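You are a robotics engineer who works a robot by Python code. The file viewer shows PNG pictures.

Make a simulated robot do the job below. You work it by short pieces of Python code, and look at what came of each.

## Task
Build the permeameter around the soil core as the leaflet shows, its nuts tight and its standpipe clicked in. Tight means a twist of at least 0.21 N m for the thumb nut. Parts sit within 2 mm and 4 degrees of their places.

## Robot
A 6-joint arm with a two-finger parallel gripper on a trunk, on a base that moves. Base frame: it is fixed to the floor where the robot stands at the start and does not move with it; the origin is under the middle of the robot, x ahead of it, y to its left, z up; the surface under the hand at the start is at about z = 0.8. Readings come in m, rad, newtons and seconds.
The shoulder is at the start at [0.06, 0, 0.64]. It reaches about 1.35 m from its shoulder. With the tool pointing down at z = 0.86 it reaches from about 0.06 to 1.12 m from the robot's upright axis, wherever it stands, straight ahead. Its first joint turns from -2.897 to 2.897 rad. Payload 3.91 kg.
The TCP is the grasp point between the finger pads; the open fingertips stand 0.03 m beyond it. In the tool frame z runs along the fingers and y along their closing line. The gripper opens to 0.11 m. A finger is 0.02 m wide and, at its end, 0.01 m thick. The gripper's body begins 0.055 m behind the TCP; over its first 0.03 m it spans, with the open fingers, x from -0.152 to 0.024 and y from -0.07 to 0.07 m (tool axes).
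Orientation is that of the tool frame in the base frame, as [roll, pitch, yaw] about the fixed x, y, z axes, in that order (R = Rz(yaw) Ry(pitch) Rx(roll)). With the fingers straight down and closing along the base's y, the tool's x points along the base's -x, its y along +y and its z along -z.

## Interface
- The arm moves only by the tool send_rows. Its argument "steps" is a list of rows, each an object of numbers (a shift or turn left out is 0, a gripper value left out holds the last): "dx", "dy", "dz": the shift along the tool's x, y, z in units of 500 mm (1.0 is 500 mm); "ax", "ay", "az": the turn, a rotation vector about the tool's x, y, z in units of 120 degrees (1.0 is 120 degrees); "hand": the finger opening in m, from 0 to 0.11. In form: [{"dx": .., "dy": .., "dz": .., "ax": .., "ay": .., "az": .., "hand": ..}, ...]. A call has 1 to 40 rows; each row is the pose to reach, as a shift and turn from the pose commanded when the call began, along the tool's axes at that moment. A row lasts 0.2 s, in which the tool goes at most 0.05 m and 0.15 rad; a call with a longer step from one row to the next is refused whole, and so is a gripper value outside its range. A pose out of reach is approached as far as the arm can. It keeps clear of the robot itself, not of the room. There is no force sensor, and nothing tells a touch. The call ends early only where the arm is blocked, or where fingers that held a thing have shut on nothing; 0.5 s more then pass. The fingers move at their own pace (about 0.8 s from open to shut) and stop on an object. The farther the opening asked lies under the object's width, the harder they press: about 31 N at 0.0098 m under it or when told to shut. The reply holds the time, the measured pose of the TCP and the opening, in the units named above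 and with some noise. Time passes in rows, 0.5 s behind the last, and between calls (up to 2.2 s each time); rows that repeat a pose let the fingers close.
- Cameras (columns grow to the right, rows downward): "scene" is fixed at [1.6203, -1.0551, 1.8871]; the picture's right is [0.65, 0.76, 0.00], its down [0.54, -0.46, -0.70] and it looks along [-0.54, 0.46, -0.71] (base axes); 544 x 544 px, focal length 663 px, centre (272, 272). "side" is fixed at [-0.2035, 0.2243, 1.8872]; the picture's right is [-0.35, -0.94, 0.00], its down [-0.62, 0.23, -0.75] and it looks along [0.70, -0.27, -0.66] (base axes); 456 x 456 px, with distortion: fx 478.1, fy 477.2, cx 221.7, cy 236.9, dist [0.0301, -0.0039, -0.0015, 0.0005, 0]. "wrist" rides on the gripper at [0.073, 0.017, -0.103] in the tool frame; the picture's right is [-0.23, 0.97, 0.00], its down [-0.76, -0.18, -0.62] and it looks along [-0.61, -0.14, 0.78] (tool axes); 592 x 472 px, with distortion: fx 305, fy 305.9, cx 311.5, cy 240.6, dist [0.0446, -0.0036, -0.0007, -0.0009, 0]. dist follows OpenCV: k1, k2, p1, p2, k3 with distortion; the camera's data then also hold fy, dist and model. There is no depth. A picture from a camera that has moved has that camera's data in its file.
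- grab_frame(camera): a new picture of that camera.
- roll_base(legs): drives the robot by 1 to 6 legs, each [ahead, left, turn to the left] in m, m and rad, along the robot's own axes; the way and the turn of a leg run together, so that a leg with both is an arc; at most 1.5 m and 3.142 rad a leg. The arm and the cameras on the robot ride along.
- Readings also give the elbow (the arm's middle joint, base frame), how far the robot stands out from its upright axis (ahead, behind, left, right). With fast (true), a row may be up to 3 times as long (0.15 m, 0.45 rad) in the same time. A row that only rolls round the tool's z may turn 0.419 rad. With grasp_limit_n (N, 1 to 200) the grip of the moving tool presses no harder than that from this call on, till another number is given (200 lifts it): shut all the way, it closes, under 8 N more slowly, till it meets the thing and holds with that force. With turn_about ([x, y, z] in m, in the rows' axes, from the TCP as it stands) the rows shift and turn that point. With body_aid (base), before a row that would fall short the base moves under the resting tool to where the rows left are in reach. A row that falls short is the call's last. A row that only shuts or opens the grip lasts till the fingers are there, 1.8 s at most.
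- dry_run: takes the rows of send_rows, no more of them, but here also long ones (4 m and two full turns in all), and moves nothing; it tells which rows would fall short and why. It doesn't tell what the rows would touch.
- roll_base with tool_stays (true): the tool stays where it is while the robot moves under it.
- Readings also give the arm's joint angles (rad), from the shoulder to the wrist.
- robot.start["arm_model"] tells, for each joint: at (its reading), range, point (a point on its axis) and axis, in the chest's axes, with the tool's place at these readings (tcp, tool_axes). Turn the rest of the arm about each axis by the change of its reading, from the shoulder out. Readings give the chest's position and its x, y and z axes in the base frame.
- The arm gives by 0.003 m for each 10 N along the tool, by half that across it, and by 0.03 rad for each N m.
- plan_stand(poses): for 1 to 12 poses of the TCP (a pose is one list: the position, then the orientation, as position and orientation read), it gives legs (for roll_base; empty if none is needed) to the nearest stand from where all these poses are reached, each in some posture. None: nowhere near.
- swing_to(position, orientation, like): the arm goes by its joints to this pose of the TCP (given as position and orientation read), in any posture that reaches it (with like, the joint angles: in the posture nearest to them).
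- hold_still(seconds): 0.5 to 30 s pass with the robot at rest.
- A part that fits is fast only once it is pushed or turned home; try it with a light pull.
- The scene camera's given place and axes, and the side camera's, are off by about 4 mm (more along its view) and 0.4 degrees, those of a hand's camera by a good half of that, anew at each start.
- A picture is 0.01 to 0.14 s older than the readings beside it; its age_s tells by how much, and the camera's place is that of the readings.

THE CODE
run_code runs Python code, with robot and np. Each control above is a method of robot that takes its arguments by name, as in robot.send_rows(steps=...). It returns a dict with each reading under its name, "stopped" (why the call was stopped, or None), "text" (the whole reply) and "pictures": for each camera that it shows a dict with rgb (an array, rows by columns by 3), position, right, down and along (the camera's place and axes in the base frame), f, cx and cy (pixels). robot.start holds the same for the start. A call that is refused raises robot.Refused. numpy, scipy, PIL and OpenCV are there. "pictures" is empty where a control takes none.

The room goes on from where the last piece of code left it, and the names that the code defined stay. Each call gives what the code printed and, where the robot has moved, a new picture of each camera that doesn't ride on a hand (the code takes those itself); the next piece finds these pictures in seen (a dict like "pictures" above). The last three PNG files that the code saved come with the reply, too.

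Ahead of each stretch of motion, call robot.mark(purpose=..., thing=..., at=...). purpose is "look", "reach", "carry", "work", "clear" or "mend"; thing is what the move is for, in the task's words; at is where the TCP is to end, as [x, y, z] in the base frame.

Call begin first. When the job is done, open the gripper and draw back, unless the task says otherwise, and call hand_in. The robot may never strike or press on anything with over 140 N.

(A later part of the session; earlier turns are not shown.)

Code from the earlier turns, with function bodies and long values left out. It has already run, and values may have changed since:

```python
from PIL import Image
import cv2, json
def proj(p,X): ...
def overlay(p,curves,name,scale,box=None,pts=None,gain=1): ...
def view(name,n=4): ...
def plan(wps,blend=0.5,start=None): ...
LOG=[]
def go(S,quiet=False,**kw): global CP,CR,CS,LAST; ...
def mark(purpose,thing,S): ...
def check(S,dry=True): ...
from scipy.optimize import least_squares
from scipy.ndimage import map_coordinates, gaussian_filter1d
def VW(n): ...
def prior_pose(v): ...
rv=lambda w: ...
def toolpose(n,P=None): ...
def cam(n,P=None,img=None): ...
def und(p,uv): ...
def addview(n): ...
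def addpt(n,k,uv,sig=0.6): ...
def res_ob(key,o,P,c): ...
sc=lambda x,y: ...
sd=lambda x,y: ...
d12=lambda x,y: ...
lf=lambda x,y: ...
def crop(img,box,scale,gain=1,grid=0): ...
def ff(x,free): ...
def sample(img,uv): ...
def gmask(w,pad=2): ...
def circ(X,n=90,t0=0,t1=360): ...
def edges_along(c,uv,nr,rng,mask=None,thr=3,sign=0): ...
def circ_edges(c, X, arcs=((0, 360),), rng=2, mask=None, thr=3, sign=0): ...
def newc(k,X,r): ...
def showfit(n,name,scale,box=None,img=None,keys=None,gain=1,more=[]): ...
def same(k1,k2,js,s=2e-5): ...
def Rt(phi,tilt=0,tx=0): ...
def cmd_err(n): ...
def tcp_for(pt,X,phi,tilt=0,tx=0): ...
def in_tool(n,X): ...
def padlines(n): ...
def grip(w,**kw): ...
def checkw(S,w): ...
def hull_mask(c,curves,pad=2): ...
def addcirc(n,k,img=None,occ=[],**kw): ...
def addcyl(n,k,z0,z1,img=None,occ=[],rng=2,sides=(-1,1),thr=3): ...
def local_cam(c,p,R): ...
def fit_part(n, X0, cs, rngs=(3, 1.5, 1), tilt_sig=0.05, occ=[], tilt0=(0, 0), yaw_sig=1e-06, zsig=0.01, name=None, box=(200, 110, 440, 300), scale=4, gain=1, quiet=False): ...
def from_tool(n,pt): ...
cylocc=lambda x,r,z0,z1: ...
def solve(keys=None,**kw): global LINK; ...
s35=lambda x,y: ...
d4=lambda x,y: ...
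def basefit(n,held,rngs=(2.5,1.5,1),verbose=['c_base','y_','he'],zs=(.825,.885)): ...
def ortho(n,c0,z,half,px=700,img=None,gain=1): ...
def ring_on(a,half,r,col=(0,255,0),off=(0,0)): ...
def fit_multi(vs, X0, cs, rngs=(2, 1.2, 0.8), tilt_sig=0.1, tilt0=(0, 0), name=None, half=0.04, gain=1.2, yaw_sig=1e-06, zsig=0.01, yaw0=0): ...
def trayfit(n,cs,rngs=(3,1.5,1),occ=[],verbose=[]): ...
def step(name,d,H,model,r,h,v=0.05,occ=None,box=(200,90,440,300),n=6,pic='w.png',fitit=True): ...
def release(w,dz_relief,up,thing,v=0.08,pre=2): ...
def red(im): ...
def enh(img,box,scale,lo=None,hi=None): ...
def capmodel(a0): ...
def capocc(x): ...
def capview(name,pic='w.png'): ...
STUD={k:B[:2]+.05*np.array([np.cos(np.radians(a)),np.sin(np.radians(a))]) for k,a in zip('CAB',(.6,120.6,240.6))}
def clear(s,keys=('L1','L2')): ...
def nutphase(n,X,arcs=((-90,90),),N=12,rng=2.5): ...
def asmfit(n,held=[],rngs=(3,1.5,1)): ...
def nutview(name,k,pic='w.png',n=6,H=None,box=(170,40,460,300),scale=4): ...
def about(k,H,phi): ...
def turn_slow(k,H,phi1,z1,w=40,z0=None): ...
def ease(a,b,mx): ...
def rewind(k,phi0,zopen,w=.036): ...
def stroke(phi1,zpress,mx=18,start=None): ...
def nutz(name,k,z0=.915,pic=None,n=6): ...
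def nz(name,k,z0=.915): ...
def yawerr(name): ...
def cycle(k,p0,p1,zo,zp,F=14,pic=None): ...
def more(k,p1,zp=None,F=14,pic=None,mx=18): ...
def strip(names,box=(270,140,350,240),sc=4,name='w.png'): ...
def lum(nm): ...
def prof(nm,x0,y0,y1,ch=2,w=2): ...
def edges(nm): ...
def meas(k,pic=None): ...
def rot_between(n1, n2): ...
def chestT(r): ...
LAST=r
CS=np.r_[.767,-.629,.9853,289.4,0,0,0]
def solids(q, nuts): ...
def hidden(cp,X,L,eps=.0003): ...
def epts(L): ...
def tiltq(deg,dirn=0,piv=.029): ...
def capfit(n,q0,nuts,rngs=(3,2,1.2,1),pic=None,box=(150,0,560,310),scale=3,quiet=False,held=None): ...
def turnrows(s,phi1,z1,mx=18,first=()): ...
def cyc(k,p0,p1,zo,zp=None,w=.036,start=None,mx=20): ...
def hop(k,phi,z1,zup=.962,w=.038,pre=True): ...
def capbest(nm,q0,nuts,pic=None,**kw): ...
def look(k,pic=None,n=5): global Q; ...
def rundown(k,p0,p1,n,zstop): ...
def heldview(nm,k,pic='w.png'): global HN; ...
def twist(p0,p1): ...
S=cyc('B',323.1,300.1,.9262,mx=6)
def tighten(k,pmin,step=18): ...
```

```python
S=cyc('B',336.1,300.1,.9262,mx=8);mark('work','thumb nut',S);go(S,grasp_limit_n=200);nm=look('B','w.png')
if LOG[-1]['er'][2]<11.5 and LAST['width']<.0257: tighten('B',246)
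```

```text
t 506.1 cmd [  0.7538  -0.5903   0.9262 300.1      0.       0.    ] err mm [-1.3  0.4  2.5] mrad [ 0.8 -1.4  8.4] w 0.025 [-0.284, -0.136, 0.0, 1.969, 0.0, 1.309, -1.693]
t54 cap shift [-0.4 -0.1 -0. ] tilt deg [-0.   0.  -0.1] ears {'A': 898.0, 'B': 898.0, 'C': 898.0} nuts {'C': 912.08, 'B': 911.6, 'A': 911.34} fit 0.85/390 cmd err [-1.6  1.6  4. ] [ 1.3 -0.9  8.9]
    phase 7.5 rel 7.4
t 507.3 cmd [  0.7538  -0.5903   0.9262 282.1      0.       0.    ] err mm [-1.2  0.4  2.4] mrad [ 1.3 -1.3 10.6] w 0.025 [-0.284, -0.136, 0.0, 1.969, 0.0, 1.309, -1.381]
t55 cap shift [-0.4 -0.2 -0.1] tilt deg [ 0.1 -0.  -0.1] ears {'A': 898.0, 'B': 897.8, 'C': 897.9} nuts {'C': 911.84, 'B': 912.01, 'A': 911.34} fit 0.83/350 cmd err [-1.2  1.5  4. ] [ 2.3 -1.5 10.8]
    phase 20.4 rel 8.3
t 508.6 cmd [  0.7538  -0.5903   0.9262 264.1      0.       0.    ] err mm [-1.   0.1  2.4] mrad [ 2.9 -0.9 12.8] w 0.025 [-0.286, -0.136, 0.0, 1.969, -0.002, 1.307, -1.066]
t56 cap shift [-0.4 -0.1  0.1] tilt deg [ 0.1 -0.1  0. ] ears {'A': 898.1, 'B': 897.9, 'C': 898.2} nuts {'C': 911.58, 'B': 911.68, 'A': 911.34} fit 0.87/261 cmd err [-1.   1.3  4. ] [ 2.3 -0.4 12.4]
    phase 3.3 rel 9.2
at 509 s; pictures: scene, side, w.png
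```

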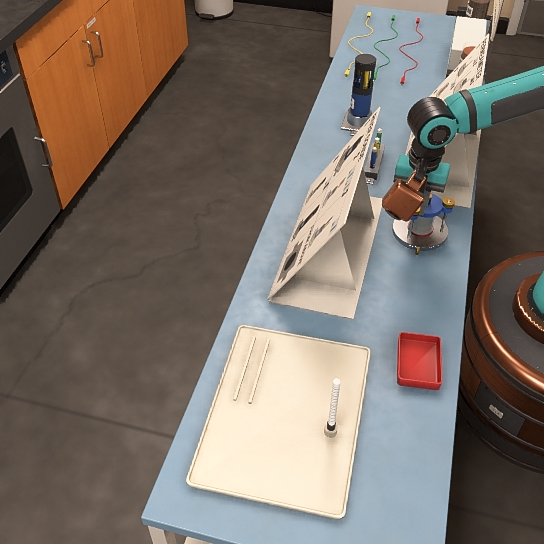

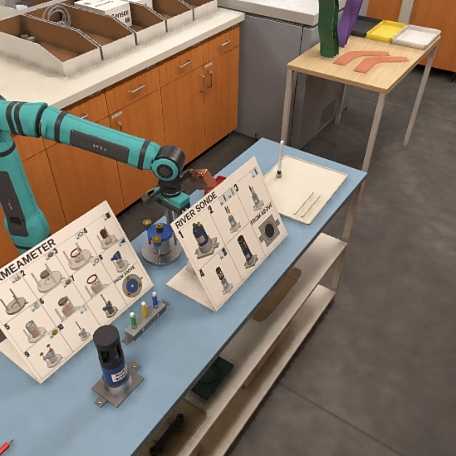

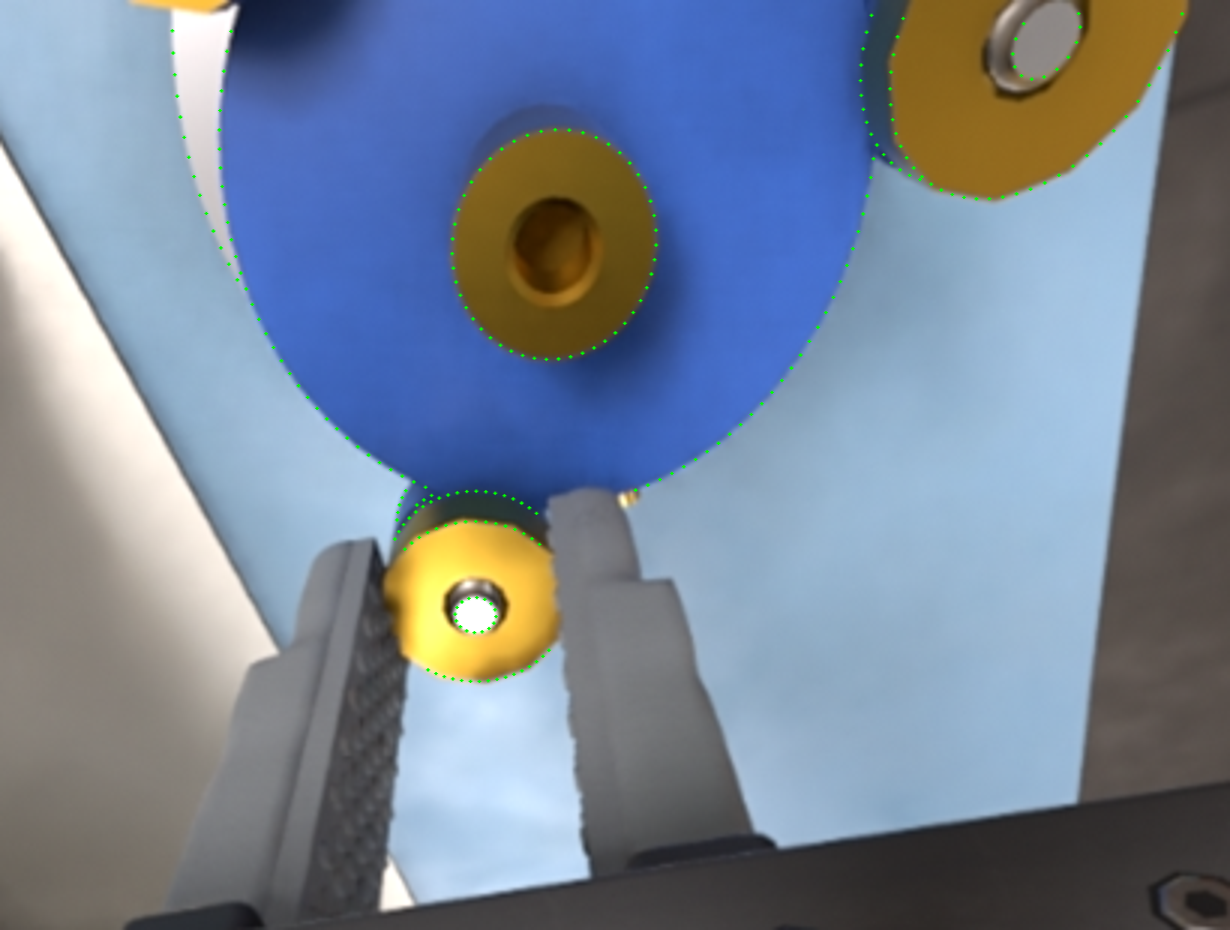

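```python
go(turnrows(CS,248.1,0,mx=6));look('B','w.png')
```

```text
t 509.8 cmd [  0.7538  -0.5903   0.9262 248.1      0.       0.    ] err mm [-1.4  1.3  3.2] mrad [ 2.4  0.8 21. ] w 0.0252 [-0.286, -0.136, 0.0, 1.97, -0.003, 1.306, -0.794]
t57 cap shift [-0.4 -0.1 -0.1] tilt deg [ 0.2 -0.2 -0. ] ears {'A': 898.0, 'B': 897.7, 'C': 898.1} nuts {'C': 911.46, 'B': 911.41, 'A': 912.02} fit 0.83/261 cmd err [-0.9  0.8  3.7] [ 2.4  1.6 22. ]
    phase 19.6 rel 11.5
at 510 s; pictures: scene, side, w.png
```

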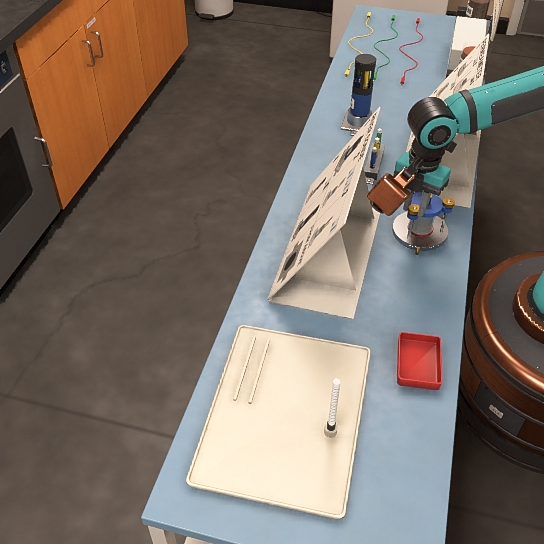

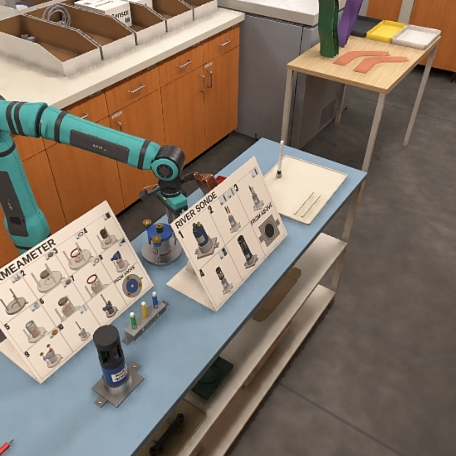

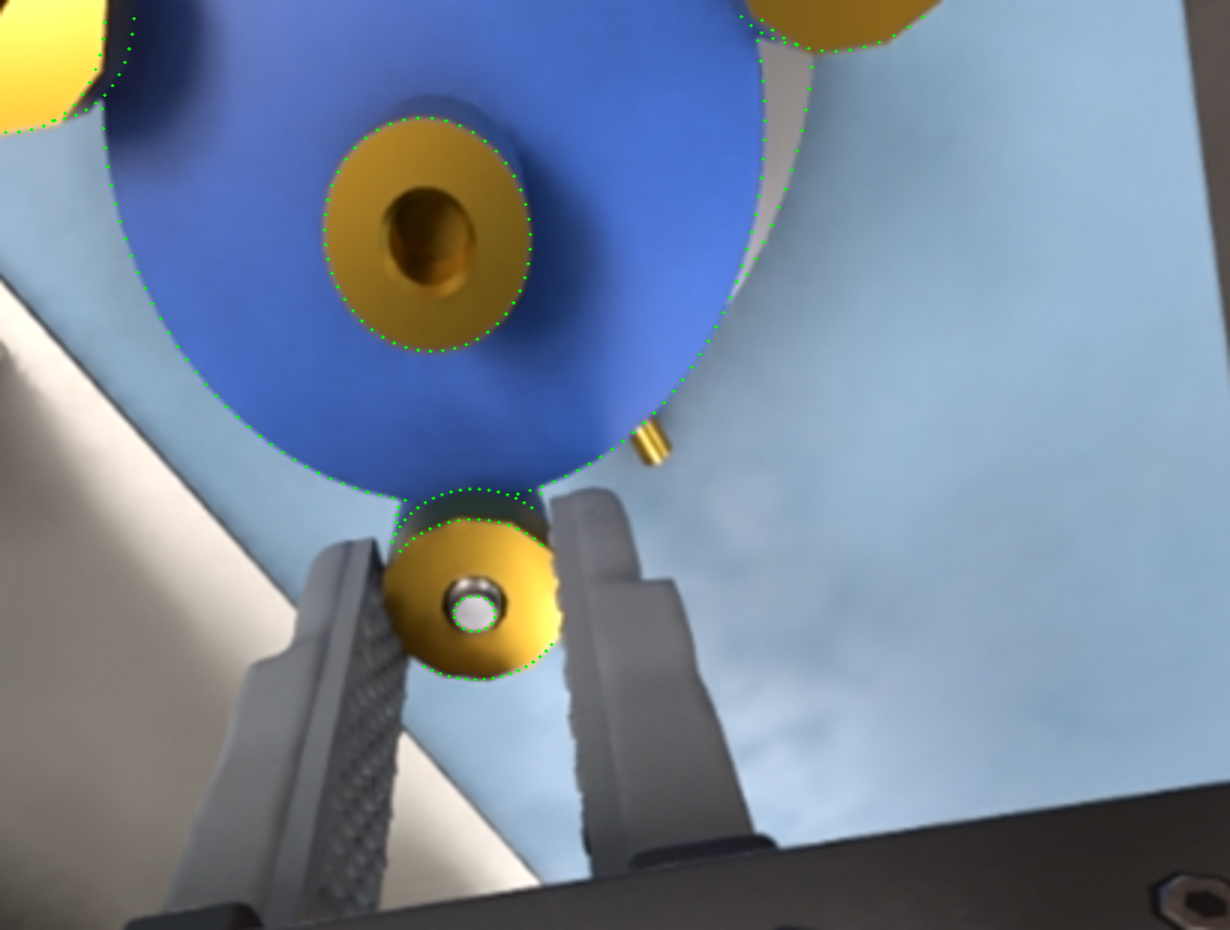

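```python
S=np.array([CS.copy()]);S[0,5]=.038;mark('clear','thumb nut',S);go(S);look('B')
c=STUD['C']-np.array([-.0011,.0006])
S=plan([dict(z=.955,v=.08),dict(a=c[0],b=c[1],phi=263.6,v=.13),dict(z=.9262,v=.05)],blend=.4);check(S);mark('reach','thumb nut',S);go(S);look('C','w.png')
```

```text
t 510.5 cmd [  0.7538  -0.5903   0.9262 248.1      0.       0.038 ] err mm [-1.4  1.   3. ] mrad [2.8 1.7 5. ] w 0.0384 [-0.288, -0.136, 0.0, 1.969, -0.003, 1.307, -0.778]
t58 cap shift [-0.4 -0.   0.1] tilt deg [ 0.1 -0.1 -0.1] ears {'A': 898.1, 'B': 898.0, 'C': 898.2} nuts {'C': 911.47, 'B': 911.62, 'A': 912.19} fit 0.83/301 cmd err [-0.7  0.6  3.8] [2.7 1.  4.6]
    phase 19.0 rel 10.9
11 rows {'L2': (0.033, 'cop', 1), 'L1': (0.024, 'cam', 10), 'pipe': (0.398, 'cop', 0)} maxL 0.719 j6 [-61. -44.] every row is in reach
t 513.1 cmd [  0.8282  -0.5462   0.9262 263.6      0.       0.038 ] err mm [-1.9  1.9  2.3] mrad [ 3.5  4.2 -0.5] w 0.0384 [-0.262, -0.284, 0.0, 2.098, -0.003, 1.325, -1.07]
t59 cap shift [-0.5 -0.2 -0.3] tilt deg [ 0.1 -0.2 -0. ] ears {'A': 897.7, 'B': 897.5, 'C': 897.8} nuts {'C': 911.92, 'B': 911.62, 'A': 911.5} fit 0.85/473 cmd err [-0.9  1.3  3.8] [ 2.4  3.  -2.1]
    phase 2.7 rel 9.1
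at 513 s; pictures: scene, side, w.png
```

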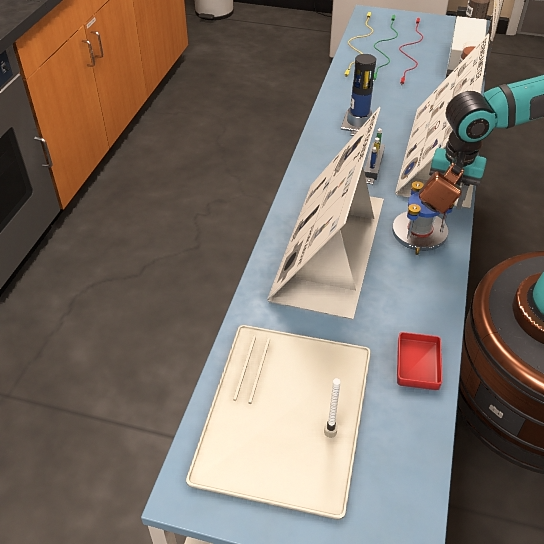

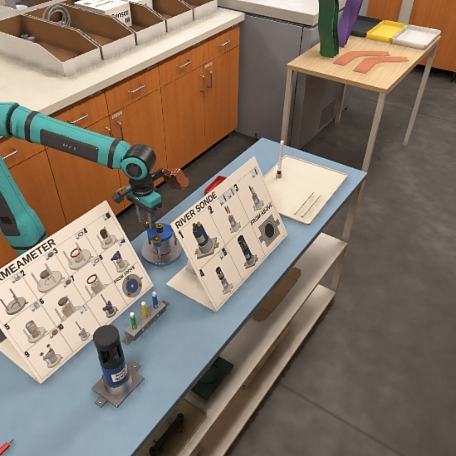

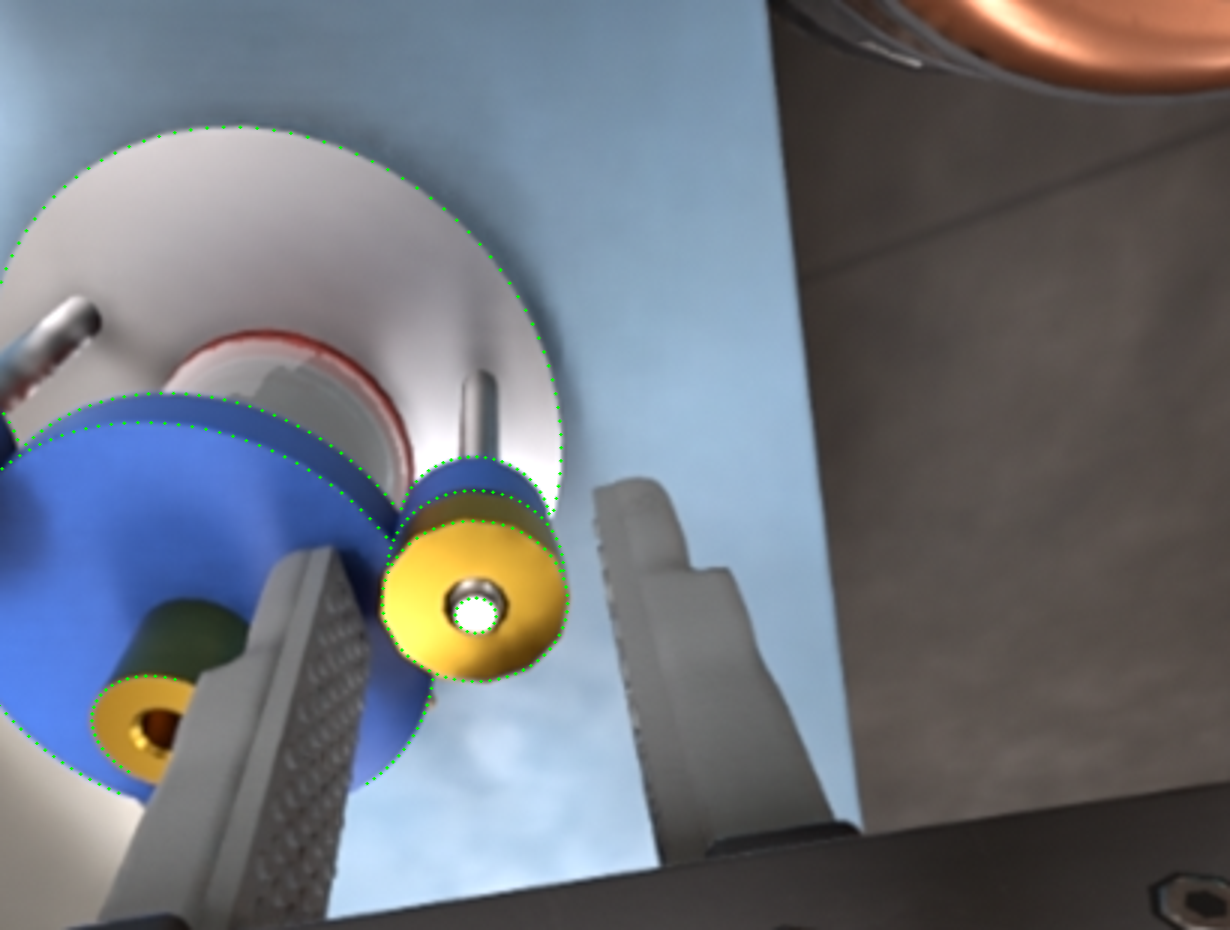

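```python
S=twist(263.6,251.6);mark('work','thumb nut',S);go(S,grasp_limit_n=200);look('C','w.png')
```

```text
t 514.8 cmd [  0.8282  -0.5462   0.9262 251.6      0.       0.    ] err mm [-1.9  1.9  2.2] mrad [2.7 1.8 8.9] w 0.0252 [-0.262, -0.284, 0.0, 2.098, -0.003, 1.326, -0.867]
t60 cap shift [-0.6 -0.2 -0.4] tilt deg [-0.   0.  -0.1] ears {'A': 897.6, 'B': 897.6, 'C': 897.5} nuts {'C': 911.39, 'B': 911.62, 'A': 911.5} fit 0.86/428 cmd err [-0.8  1.2  3.3] [2.5 1.8 6.5]
    phase 20.0 rel 8.4
at 515 s; pictures: scene, side, w.png
```

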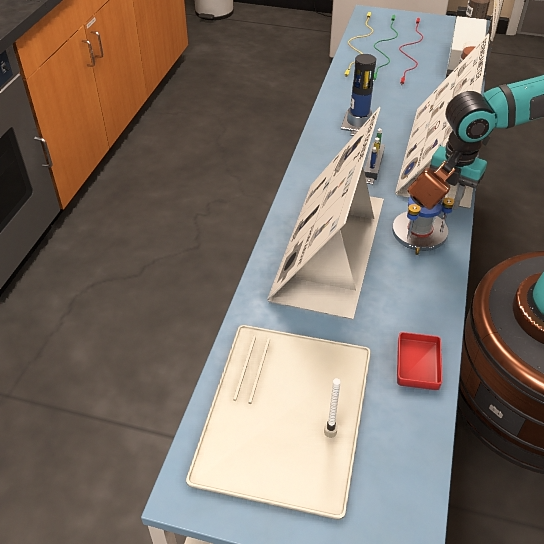

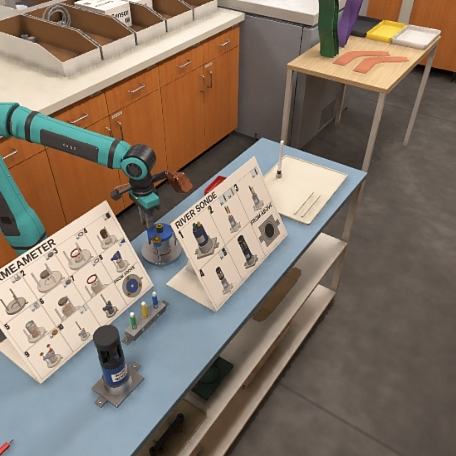

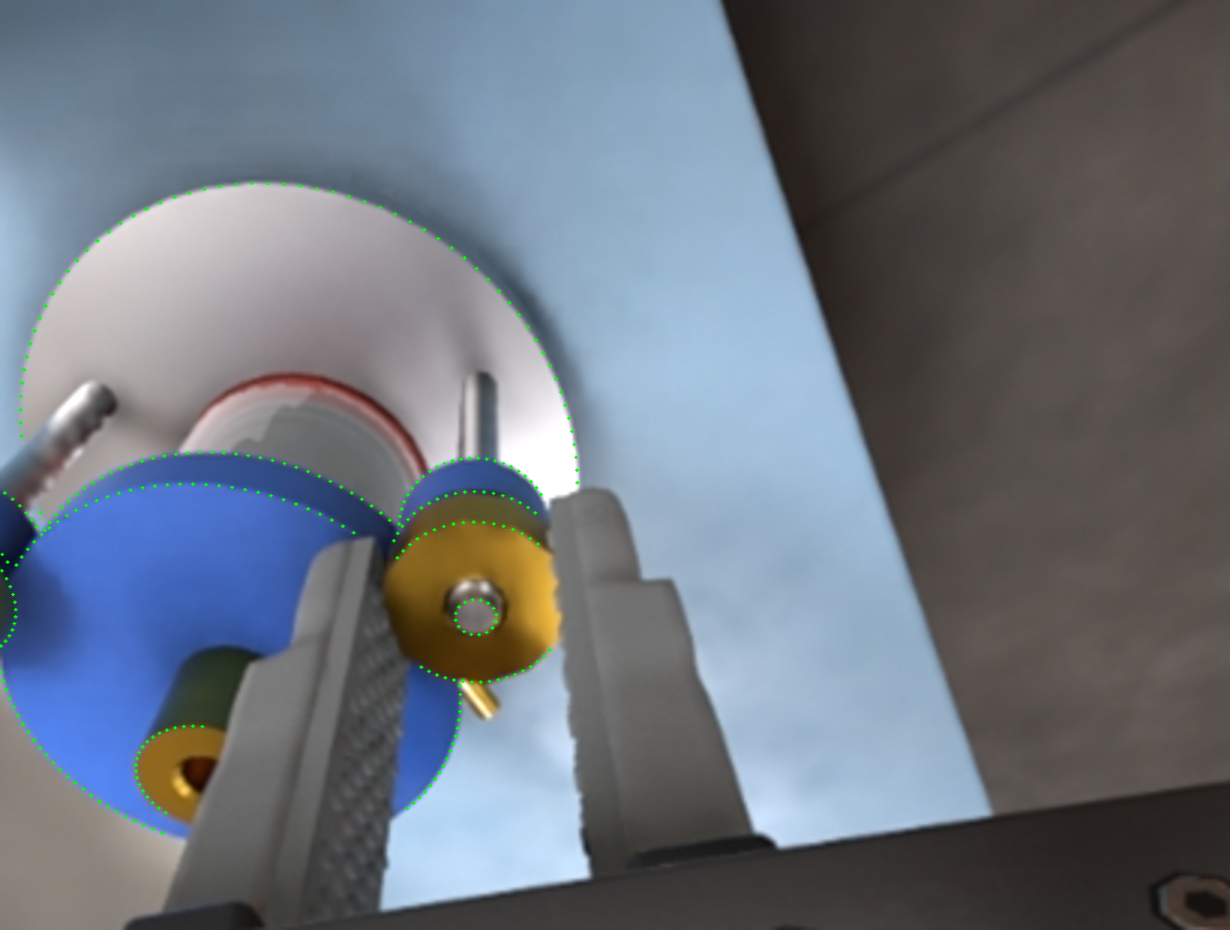

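```python
go(turnrows(CS,235.6,0,mx=6));nm=look('C','w.png')
```

```text
t 516.3 cmd [  0.8282  -0.5462   0.9262 235.6      0.       0.    ] err mm [-1.9  1.9  2.2] mrad [ 4.8 -0.1 12.2] w 0.0252 [-0.262, -0.283, 0.0, 2.098, -0.003, 1.328, -0.593]
t61 cap shift [-0.7 -0.2 -0.5] tilt deg [-0.   0.1 -0.1] ears {'A': 897.6, 'B': 897.6, 'C': 897.4} nuts {'C': 911.54, 'B': 911.74, 'A': 911.57} fit 0.87/421 cmd err [-0.7  0.9  3.3] [ 4.1 -0.5 10.8]
    phase 5.6 rel 10.0
at 516 s; pictures: scene, side, w.png
```

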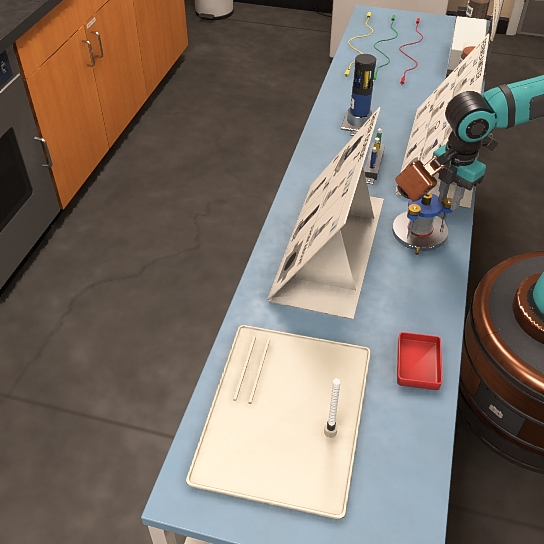

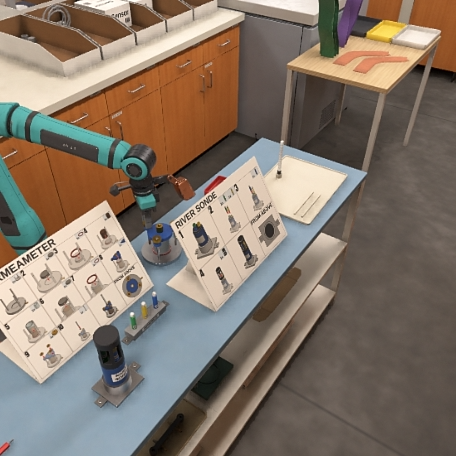

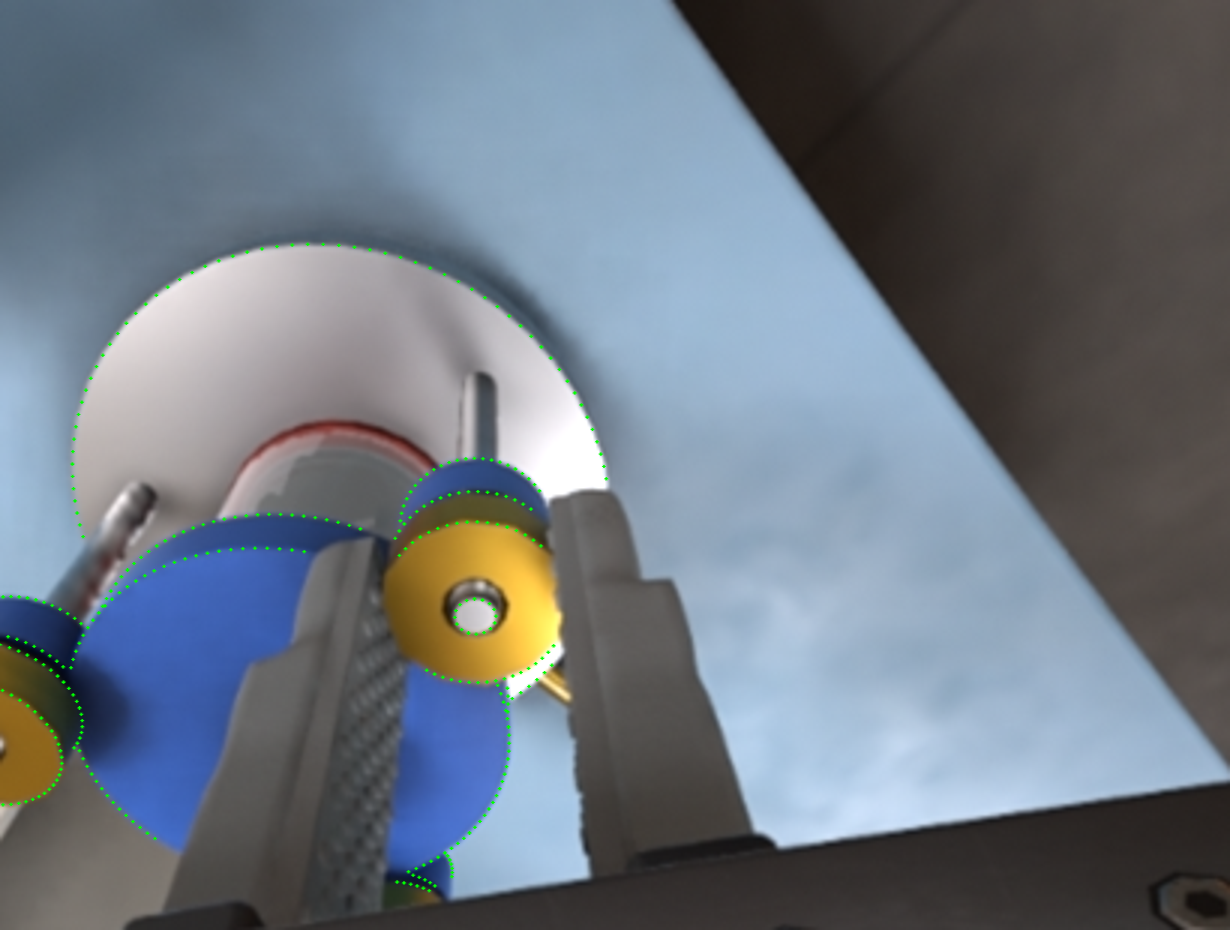

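```python
go(turnrows(CS,225.6,0,mx=6));nm=look('C')
S=np.array([CS.copy()]);S[0,5]=.038;mark('clear','thumb nut',S);go(S);look('C','w.png')
```

```text
t 517.5 cmd [  0.8282  -0.5462   0.9262 225.6      0.       0.    ] err mm [-1.9  1.9  2.1] mrad [ 0.3  4.7 17.7] w 0.0253 [-0.262, -0.286, 0.0, 2.098, -0.002, 1.323, -0.424]
t62 cap shift [-0.6 -0.1 -0.2] tilt deg [-0.   0.2 -0.1] ears {'A': 897.9, 'B': 897.9, 'C': 897.7} nuts {'C': 911.55, 'B': 910.15, 'A': 911.48} fit 0.85/405 cmd err [-0.5  0.9  3.3] [ 0.5  4.9 16.2]
    phase 26.0 rel 10.4
t 518.0 cmd [  0.8282  -0.5462   0.9262 225.6      0.       0.038 ] err mm [-1.8  1.8  2.1] mrad [ 2.5  1.2 -0.3] w 0.0382 [-0.262, -0.284, 0.0, 2.098, -0.002, 1.325, -0.407]
t63 cap shift [-0.6 -0.1 -0.2] tilt deg [ 0.   0.2 -0.2] ears {'A': 897.9, 'B': 897.9, 'C': 897.6} nuts {'C': 911.66, 'B': 910.61, 'A': 911.48} fit 0.85/444 cmd err [-0.5  0.8  3.2] [ 1.7  1.9 -1.4]
    phase 26.4 rel 10.8
at 518 s; pictures: scene, side, w.png
```

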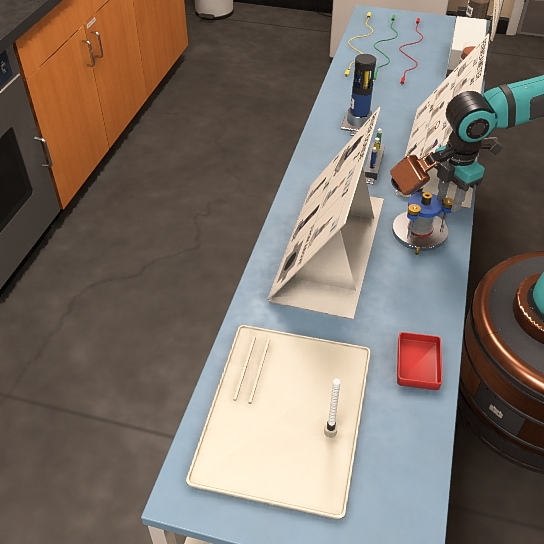

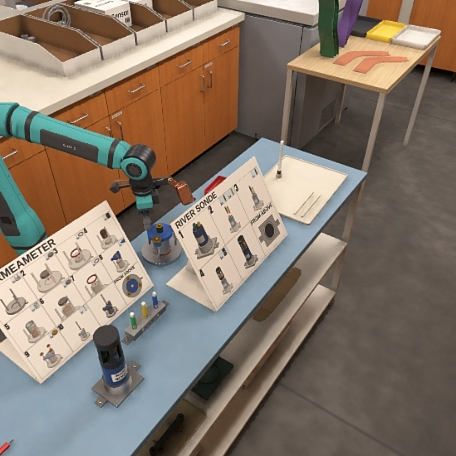

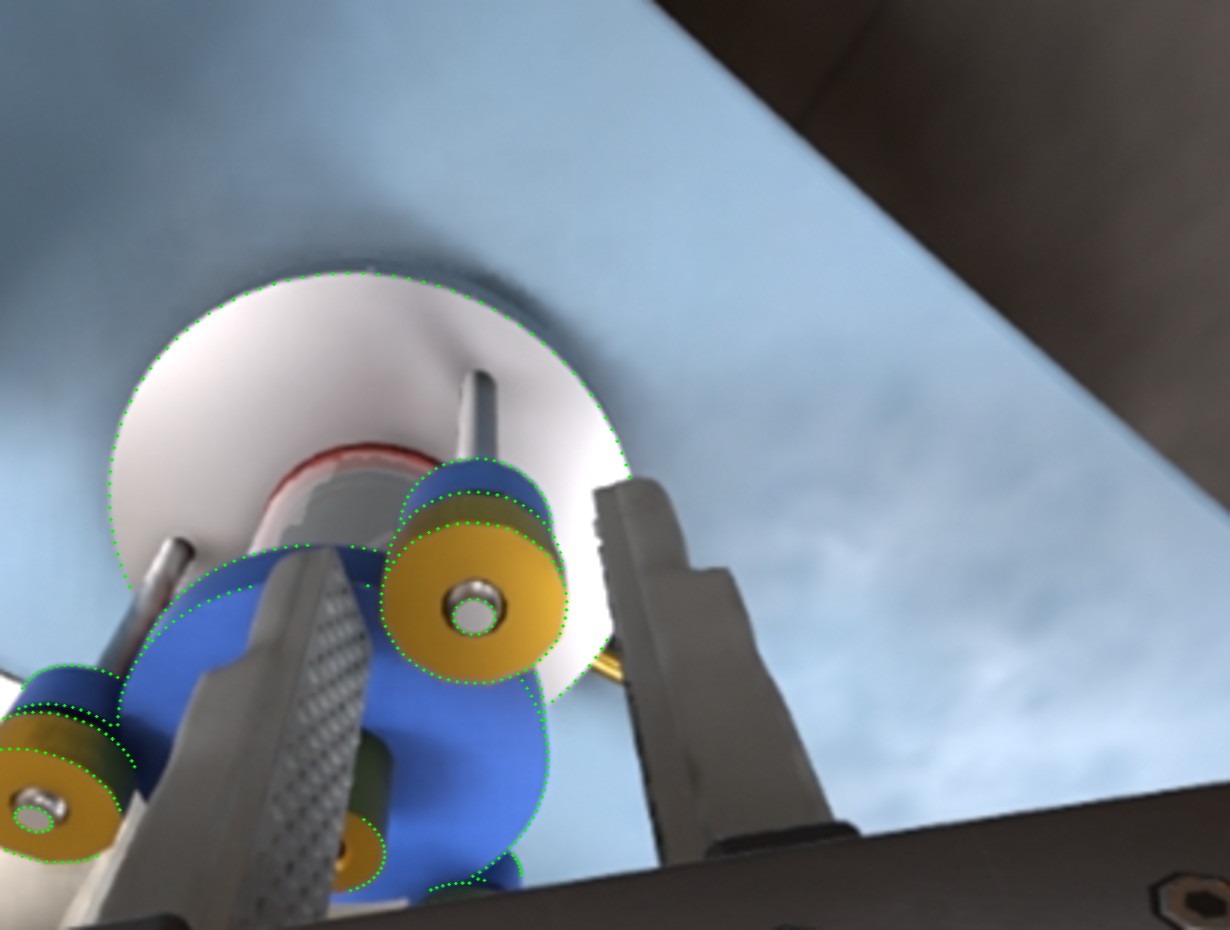

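```python
c=STUD['A']-np.array([-.0013,.0010])
S=plan([dict(z=.957,v=.08),dict(a=.785,b=-.545,phi=280,v=.13,w=42),dict(a=c[0],b=c[1],phi=313.2,v=.13,w=42),dict(z=.9262,v=.05)],blend=.4);check(S)
print([round(clear(s)[0]*1000) for s in S])
```

```text
18 rows {'L2': (0.059, 'cam', 16), 'L1': (0.023, 'cam', 8), 'pipe': (0.451, 'cop', 8)} maxL 0.706 j6 [-119.  -23.] every row is in reach
[65, 66, 65, 52, 37, 29, 27, 25, 25, 36, 52, 51, 42, 40, 37, 33, 31, 30]
at 518 s; pictures: scene, side
```

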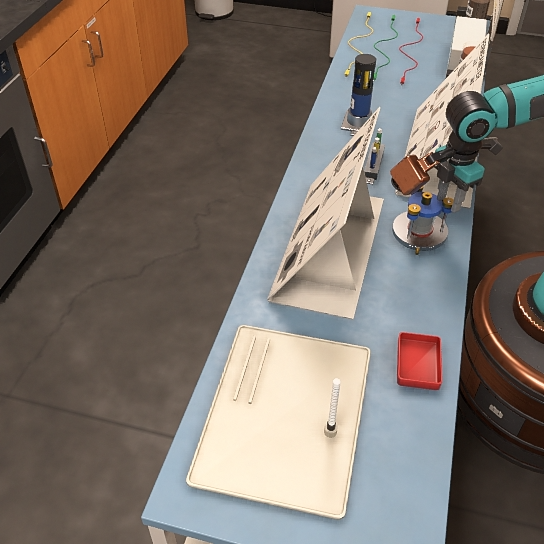

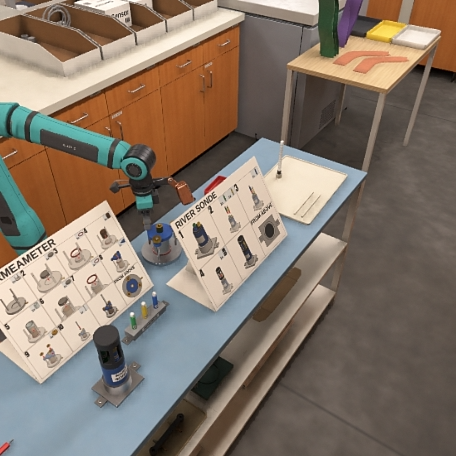

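```python
mark('reach','thumb nut',S);go(S);look('A')
S=twist(313.2,307.2);mark('work','thumb nut',S);go(S,grasp_limit_n=200);look('A','w.png')
```

```text
t 522.0 cmd [  0.753   -0.5041   0.9262 313.2      0.       0.038 ] err mm [-0.7  0.7  2.8] mrad [ 1.1  3.2 -1.2] w 0.0382 [-0.119, -0.183, 0.0, 2.012, 0.0, 1.307, -2.079]
t64 cap shift [-0.1 -0.2 -0.5] tilt deg [ 0.1 -0.4  0.2] ears {'A': 897.4, 'B': 897.3, 'C': 897.9} nuts {'C': 911.66, 'B': 911.62, 'A': 911.25} fit 0.93/253 cmd err [-1.7  1.3  3.2] [ 0.4  2.7 -0.5]
    phase 5.6 rel -7.6
t 523.6 cmd [  0.753   -0.5041   0.9262 307.2      0.       0.    ] err mm [-0.9  1.2  2.7] mrad [ 2.7  1.4 14.5] w 0.0256 [-0.12, -0.183, 0.0, 2.012, -0.003, 1.309, -1.986]
t65 cap shift [-0.  -0.2 -0.2] tilt deg [-0.  -0.6  0.2] ears {'A': 897.5, 'B': 897.5, 'C': 898.2} nuts {'C': 911.66, 'B': 911.62, 'A': 911.59} fit 0.94/204 cmd err [-1.7  1.8  2.9] [ 3.5  0.9 15.1]
    phase 5.1 rel -2.1
at 524 s; pictures: scene, side, w.png
```

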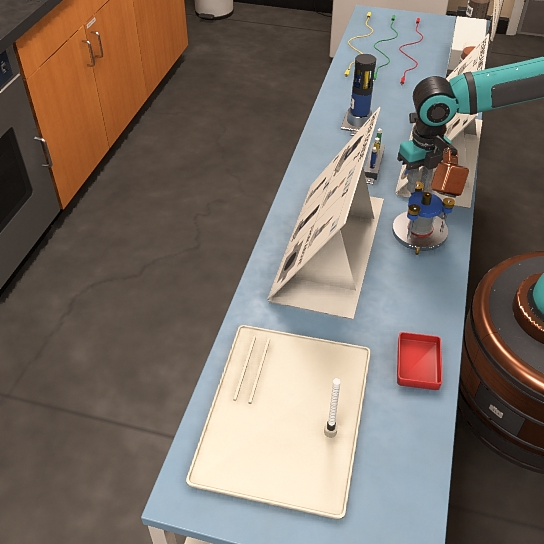

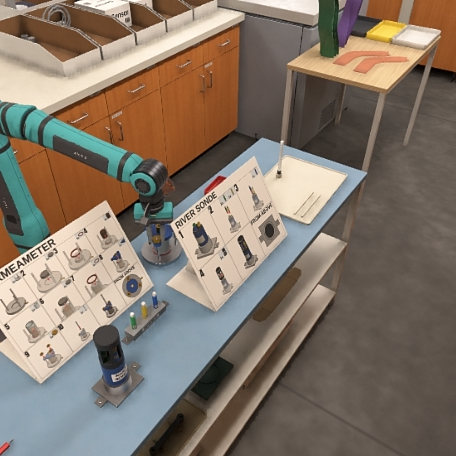

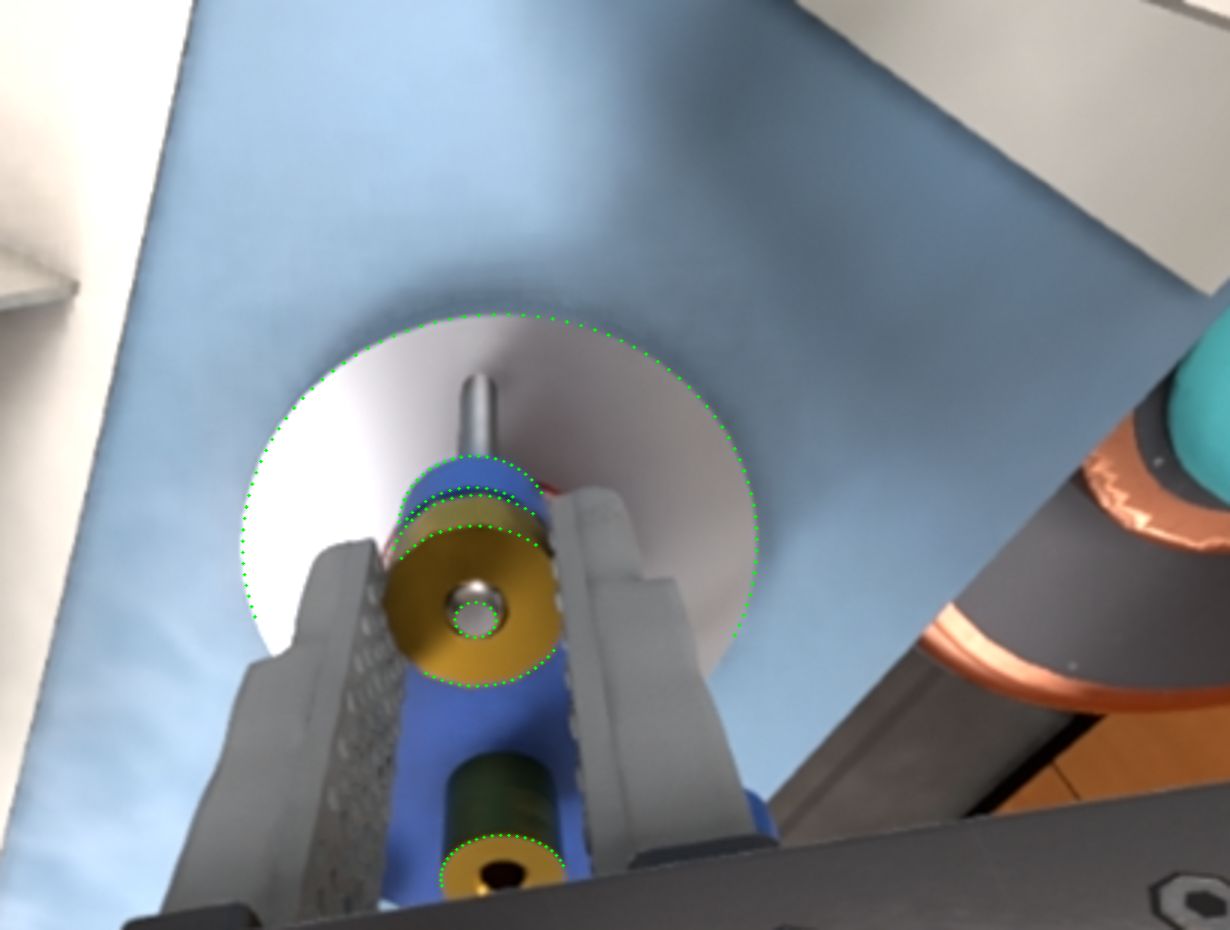

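```python
def pipe_pts(cp,o,R,G,holder=None,ztop=None):
    # o: centre of the collar's top; G: tube r, collar r, collar length, tube length
    rt,rc,hc,ht=G[:4];X=[];T=[];p=(cp-o)@R;d=np.hypot(p[0],p[1]);a0=np.arctan2(p[1],p[0])
    for r,z0,z1,n in((rt,.004,ztop or ht-.004,50),(rc,-hc+.002,-.002,6)):
        for sg in(1,-1):
            t=a0+sg*np.arccos(r/d);X.append(np.c_[np.full(n,r*np.cos(t)),np.full(n,r*np.sin(t)),np.linspace(z0,z1,n)]);T.append(np.tile([0,0,1.],(n,1)))
    for r,z,w in((rt,0,70),(rc,-hc,75)):
        t=a0+np.radians(np.linspace(-w,w,14));X.append(np.c_[r*np.cos(t),r*np.sin(t),0*t+z]);T.append(np.c_[-np.sin(t),np.cos(t),0*t])
    return o+np.concatenate(X)@R.T,np.concatenate(T)@R.T
def find_edges(c,X,T,rng,m=None,thr=2):
    ok=((X-c['position'])@c['along']>.55*np.linalg.norm(X-c['position'],axis=1));idx=np.where(ok)[0]
    uv=proj(c,X[idx]);tg=proj(c,X[idx]+T[idx]*1e-4)-uv;nr=np.c_[tg[:,1],-tg[:,0]];nr/=np.linalg.norm(nr,axis=1)[:,None]
    H,W=c['rgb'].shape[:2];g=(uv[:,0]>6)&(uv[:,0]<W-6)&(uv[:,1]>6)&(uv[:,1]<H-6)
    if m is not None:g&=m[np.clip(uv[:,1].astype(int),0,H-1),np.clip(uv[:,0].astype(int),0,W-1)]==0
    idx,uv,nr=idx[g],uv[g],nr[g]
    s=np.arange(-rng-1.5,rng+1.51,0.1);pr=sample(c['rgb'],uv[:,None]+nr[:,None]*s[None,:,None]);d=np.linalg.norm(gaussian_filter1d(pr,6,axis=1,order=1,mode='nearest')*10,axis=2)[:,15:-15];s=s[15:-15]
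    i=d.argmax(1);g=(i>0)&(i<len(s)-1)&(d.max(1)>thr);return idx[g],(uv+nr*s[i][:,None])[g],nr[g]
def pipefit(cams,x0,sig,rngs=(5,3,2,1.2)):
    x=np.array(x0,float);xi=x.copy();sig=np.array(sig)
    PT=lambda c,x:pipe_pts(c['position'],x[:3],rv([x[3],x[4],0]),x[5:9])
    for rng in rngs:
        E=[find_edges(c,*PT(c,x),rng if m is not None else min(rng,1.5),m) for c,m in cams]
        f=lambda x:np.concatenate([((proj(c,PT(c,x)[0][e[0]])-e[1])*e[2]).sum(1) for (c,m),e in zip(cams,E)])
        def G(x): r=f(x);return np.r_[np.sign(r)*.6*np.sqrt(np.log1p((r/.6)**2))/.8,(x-xi)/sig]
        s=least_squares(G,x,x_scale=sig);x=s.x
    sd=np.sqrt(np.diag(np.linalg.inv(s.jac.T@s.jac)))
    print('collar top',np.round(x[:3]*1000,2),'lean deg',np.round(np.degrees(x[3:5]),2),'shape',np.round(x[5:]*1000,2),'sd',np.round(sd[:3]*1000,2),np.round(np.degrees(sd[3:5]),2),'med %.2f'%np.median(np.abs(f(x))),[len(e[0]) for e in E])
    return x
def pipeshow(c,x,scale,box,more=[]):
    a=overlay(c,more,None,scale,box)
    for uv in (proj(c,pipe_pts(c['position'],x[:3],rv([x[3],x[4],0]),x[5:9])[0])-box[:2])*scale-.5:
        if np.abs(uv).max()<5000:cv2.circle(a,tuple(np.round(uv*16).astype(int).tolist()),18,(255,0,0),-1,cv2.LINE_AA,4)
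    return a
wc=lambda n:(cam(n),gmask(VW(n)['width']))
XP=pipefit([wc(n) for n in('n3a','n3b','n1c')],[.6705,-1.1455,.838,0,0,.006,.008,.016,.13],[.002,.002,.004,.03,.03,.001,.001,.004,1e-5],rngs=(8,5,3,2,1.2))
Image.fromarray(np.hstack([pipeshow(cam(n),XP,2.2,b) for n,b in(('n3a',(0,10,260,300)),('n3b',(0,30,260,320)),('n1c',(80,100,260,390)))])).save('w.png')
```

```text
collar top [  670.91 -1145.97   841.59] lean deg [-0.02 -0.11] shape [  6.29   7.76  18.98 130.  ] sd [0.09 0.07 0.34] [0.09 0.1 ] med 0.17 [111, 59, 92]
at 524 s; pictures: w.png
```

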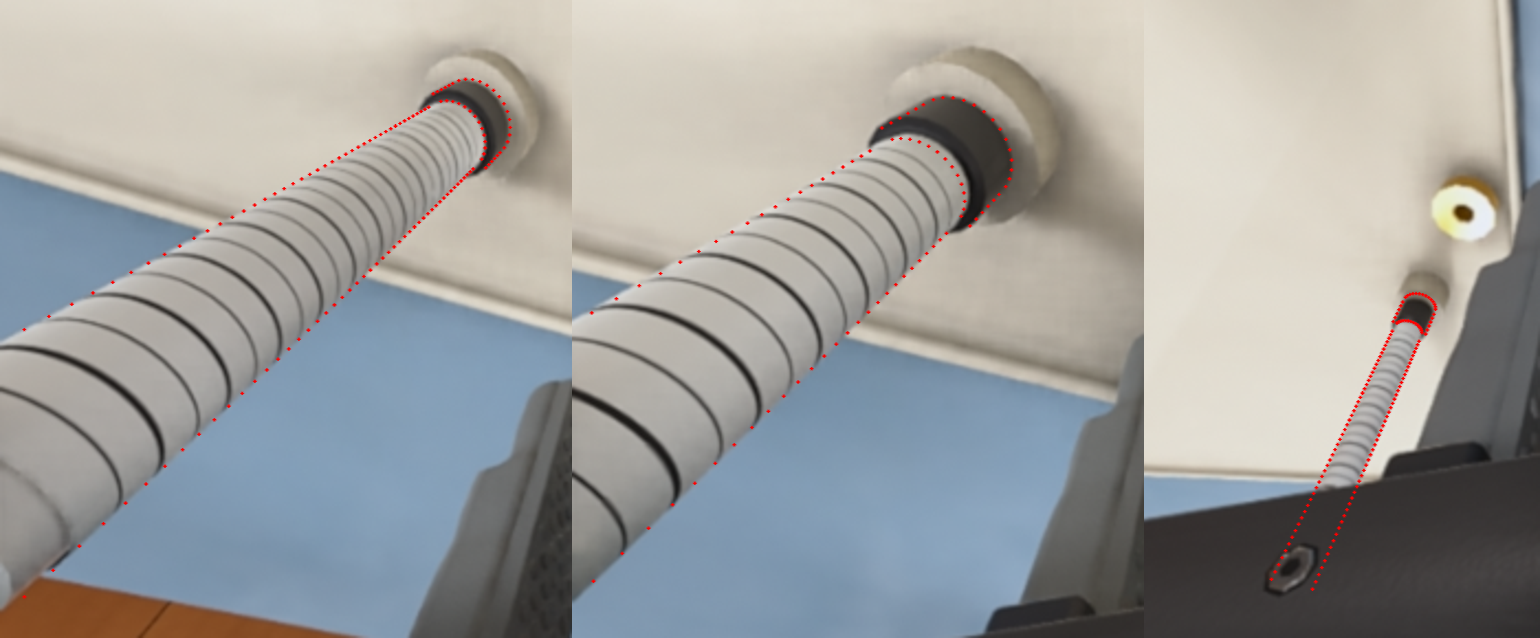

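```python
S=np.array([CS.copy()]);S[0,5]=.038
S=np.r_[S,plan([dict(z=.96,v=.1),dict(a=.78,b=-.62,z=1.0,phi=315),dict(a=.765,b=-.95,z=1.018,phi=335),dict(a=.6721,b=-1.1468,z=1.016,phi=345)],blend=.5,start=S[-1])]
check(S);mark('reach','standpipe',S);go(S)
view('p1',6);addview('p1');x=pipefit([wc('p1')],XP,[.003,.003,.0003,.001,.001,1e-5,1e-5,1e-5,1e-5])
Image.fromarray(pipeshow(cam('p1'),x,4,(190,40,440,290),[circ([*x[:2],.968,.0063])])).save('w.png');print(in_tool('p1',np.r_[x[:2],.968])*1000)
```

```text
21 rows {'L2': (0.064, 'cam', 13), 'L1': (0.03, 'body', 0), 'pipe': (0.016, 'fing-', 19)} maxL 1.102 j6 [-113. -103.] every row is in reach
t 529.1 cmd [  0.6721  -1.1468   1.016  345.       0.       0.038 ] err mm [ 0.6 -1.8 -1. ] mrad [ 5.4 -1.5 -3. ] w 0.0376 [-0.822, 0.668, 0.0, 0.709, -0.003, 1.763, -1.925]
collar top [  671.19 -1147.15   841.55] lean deg [-0.03 -0.1 ] shape [  6.29   7.76  18.98 130.  ] sd [0.17 0.11 0.3 ] [0.05 0.05] med 0.25 [126]
[ 1.5809  1.217  47.9485]
at 529 s; pictures: scene, side, w.png
```

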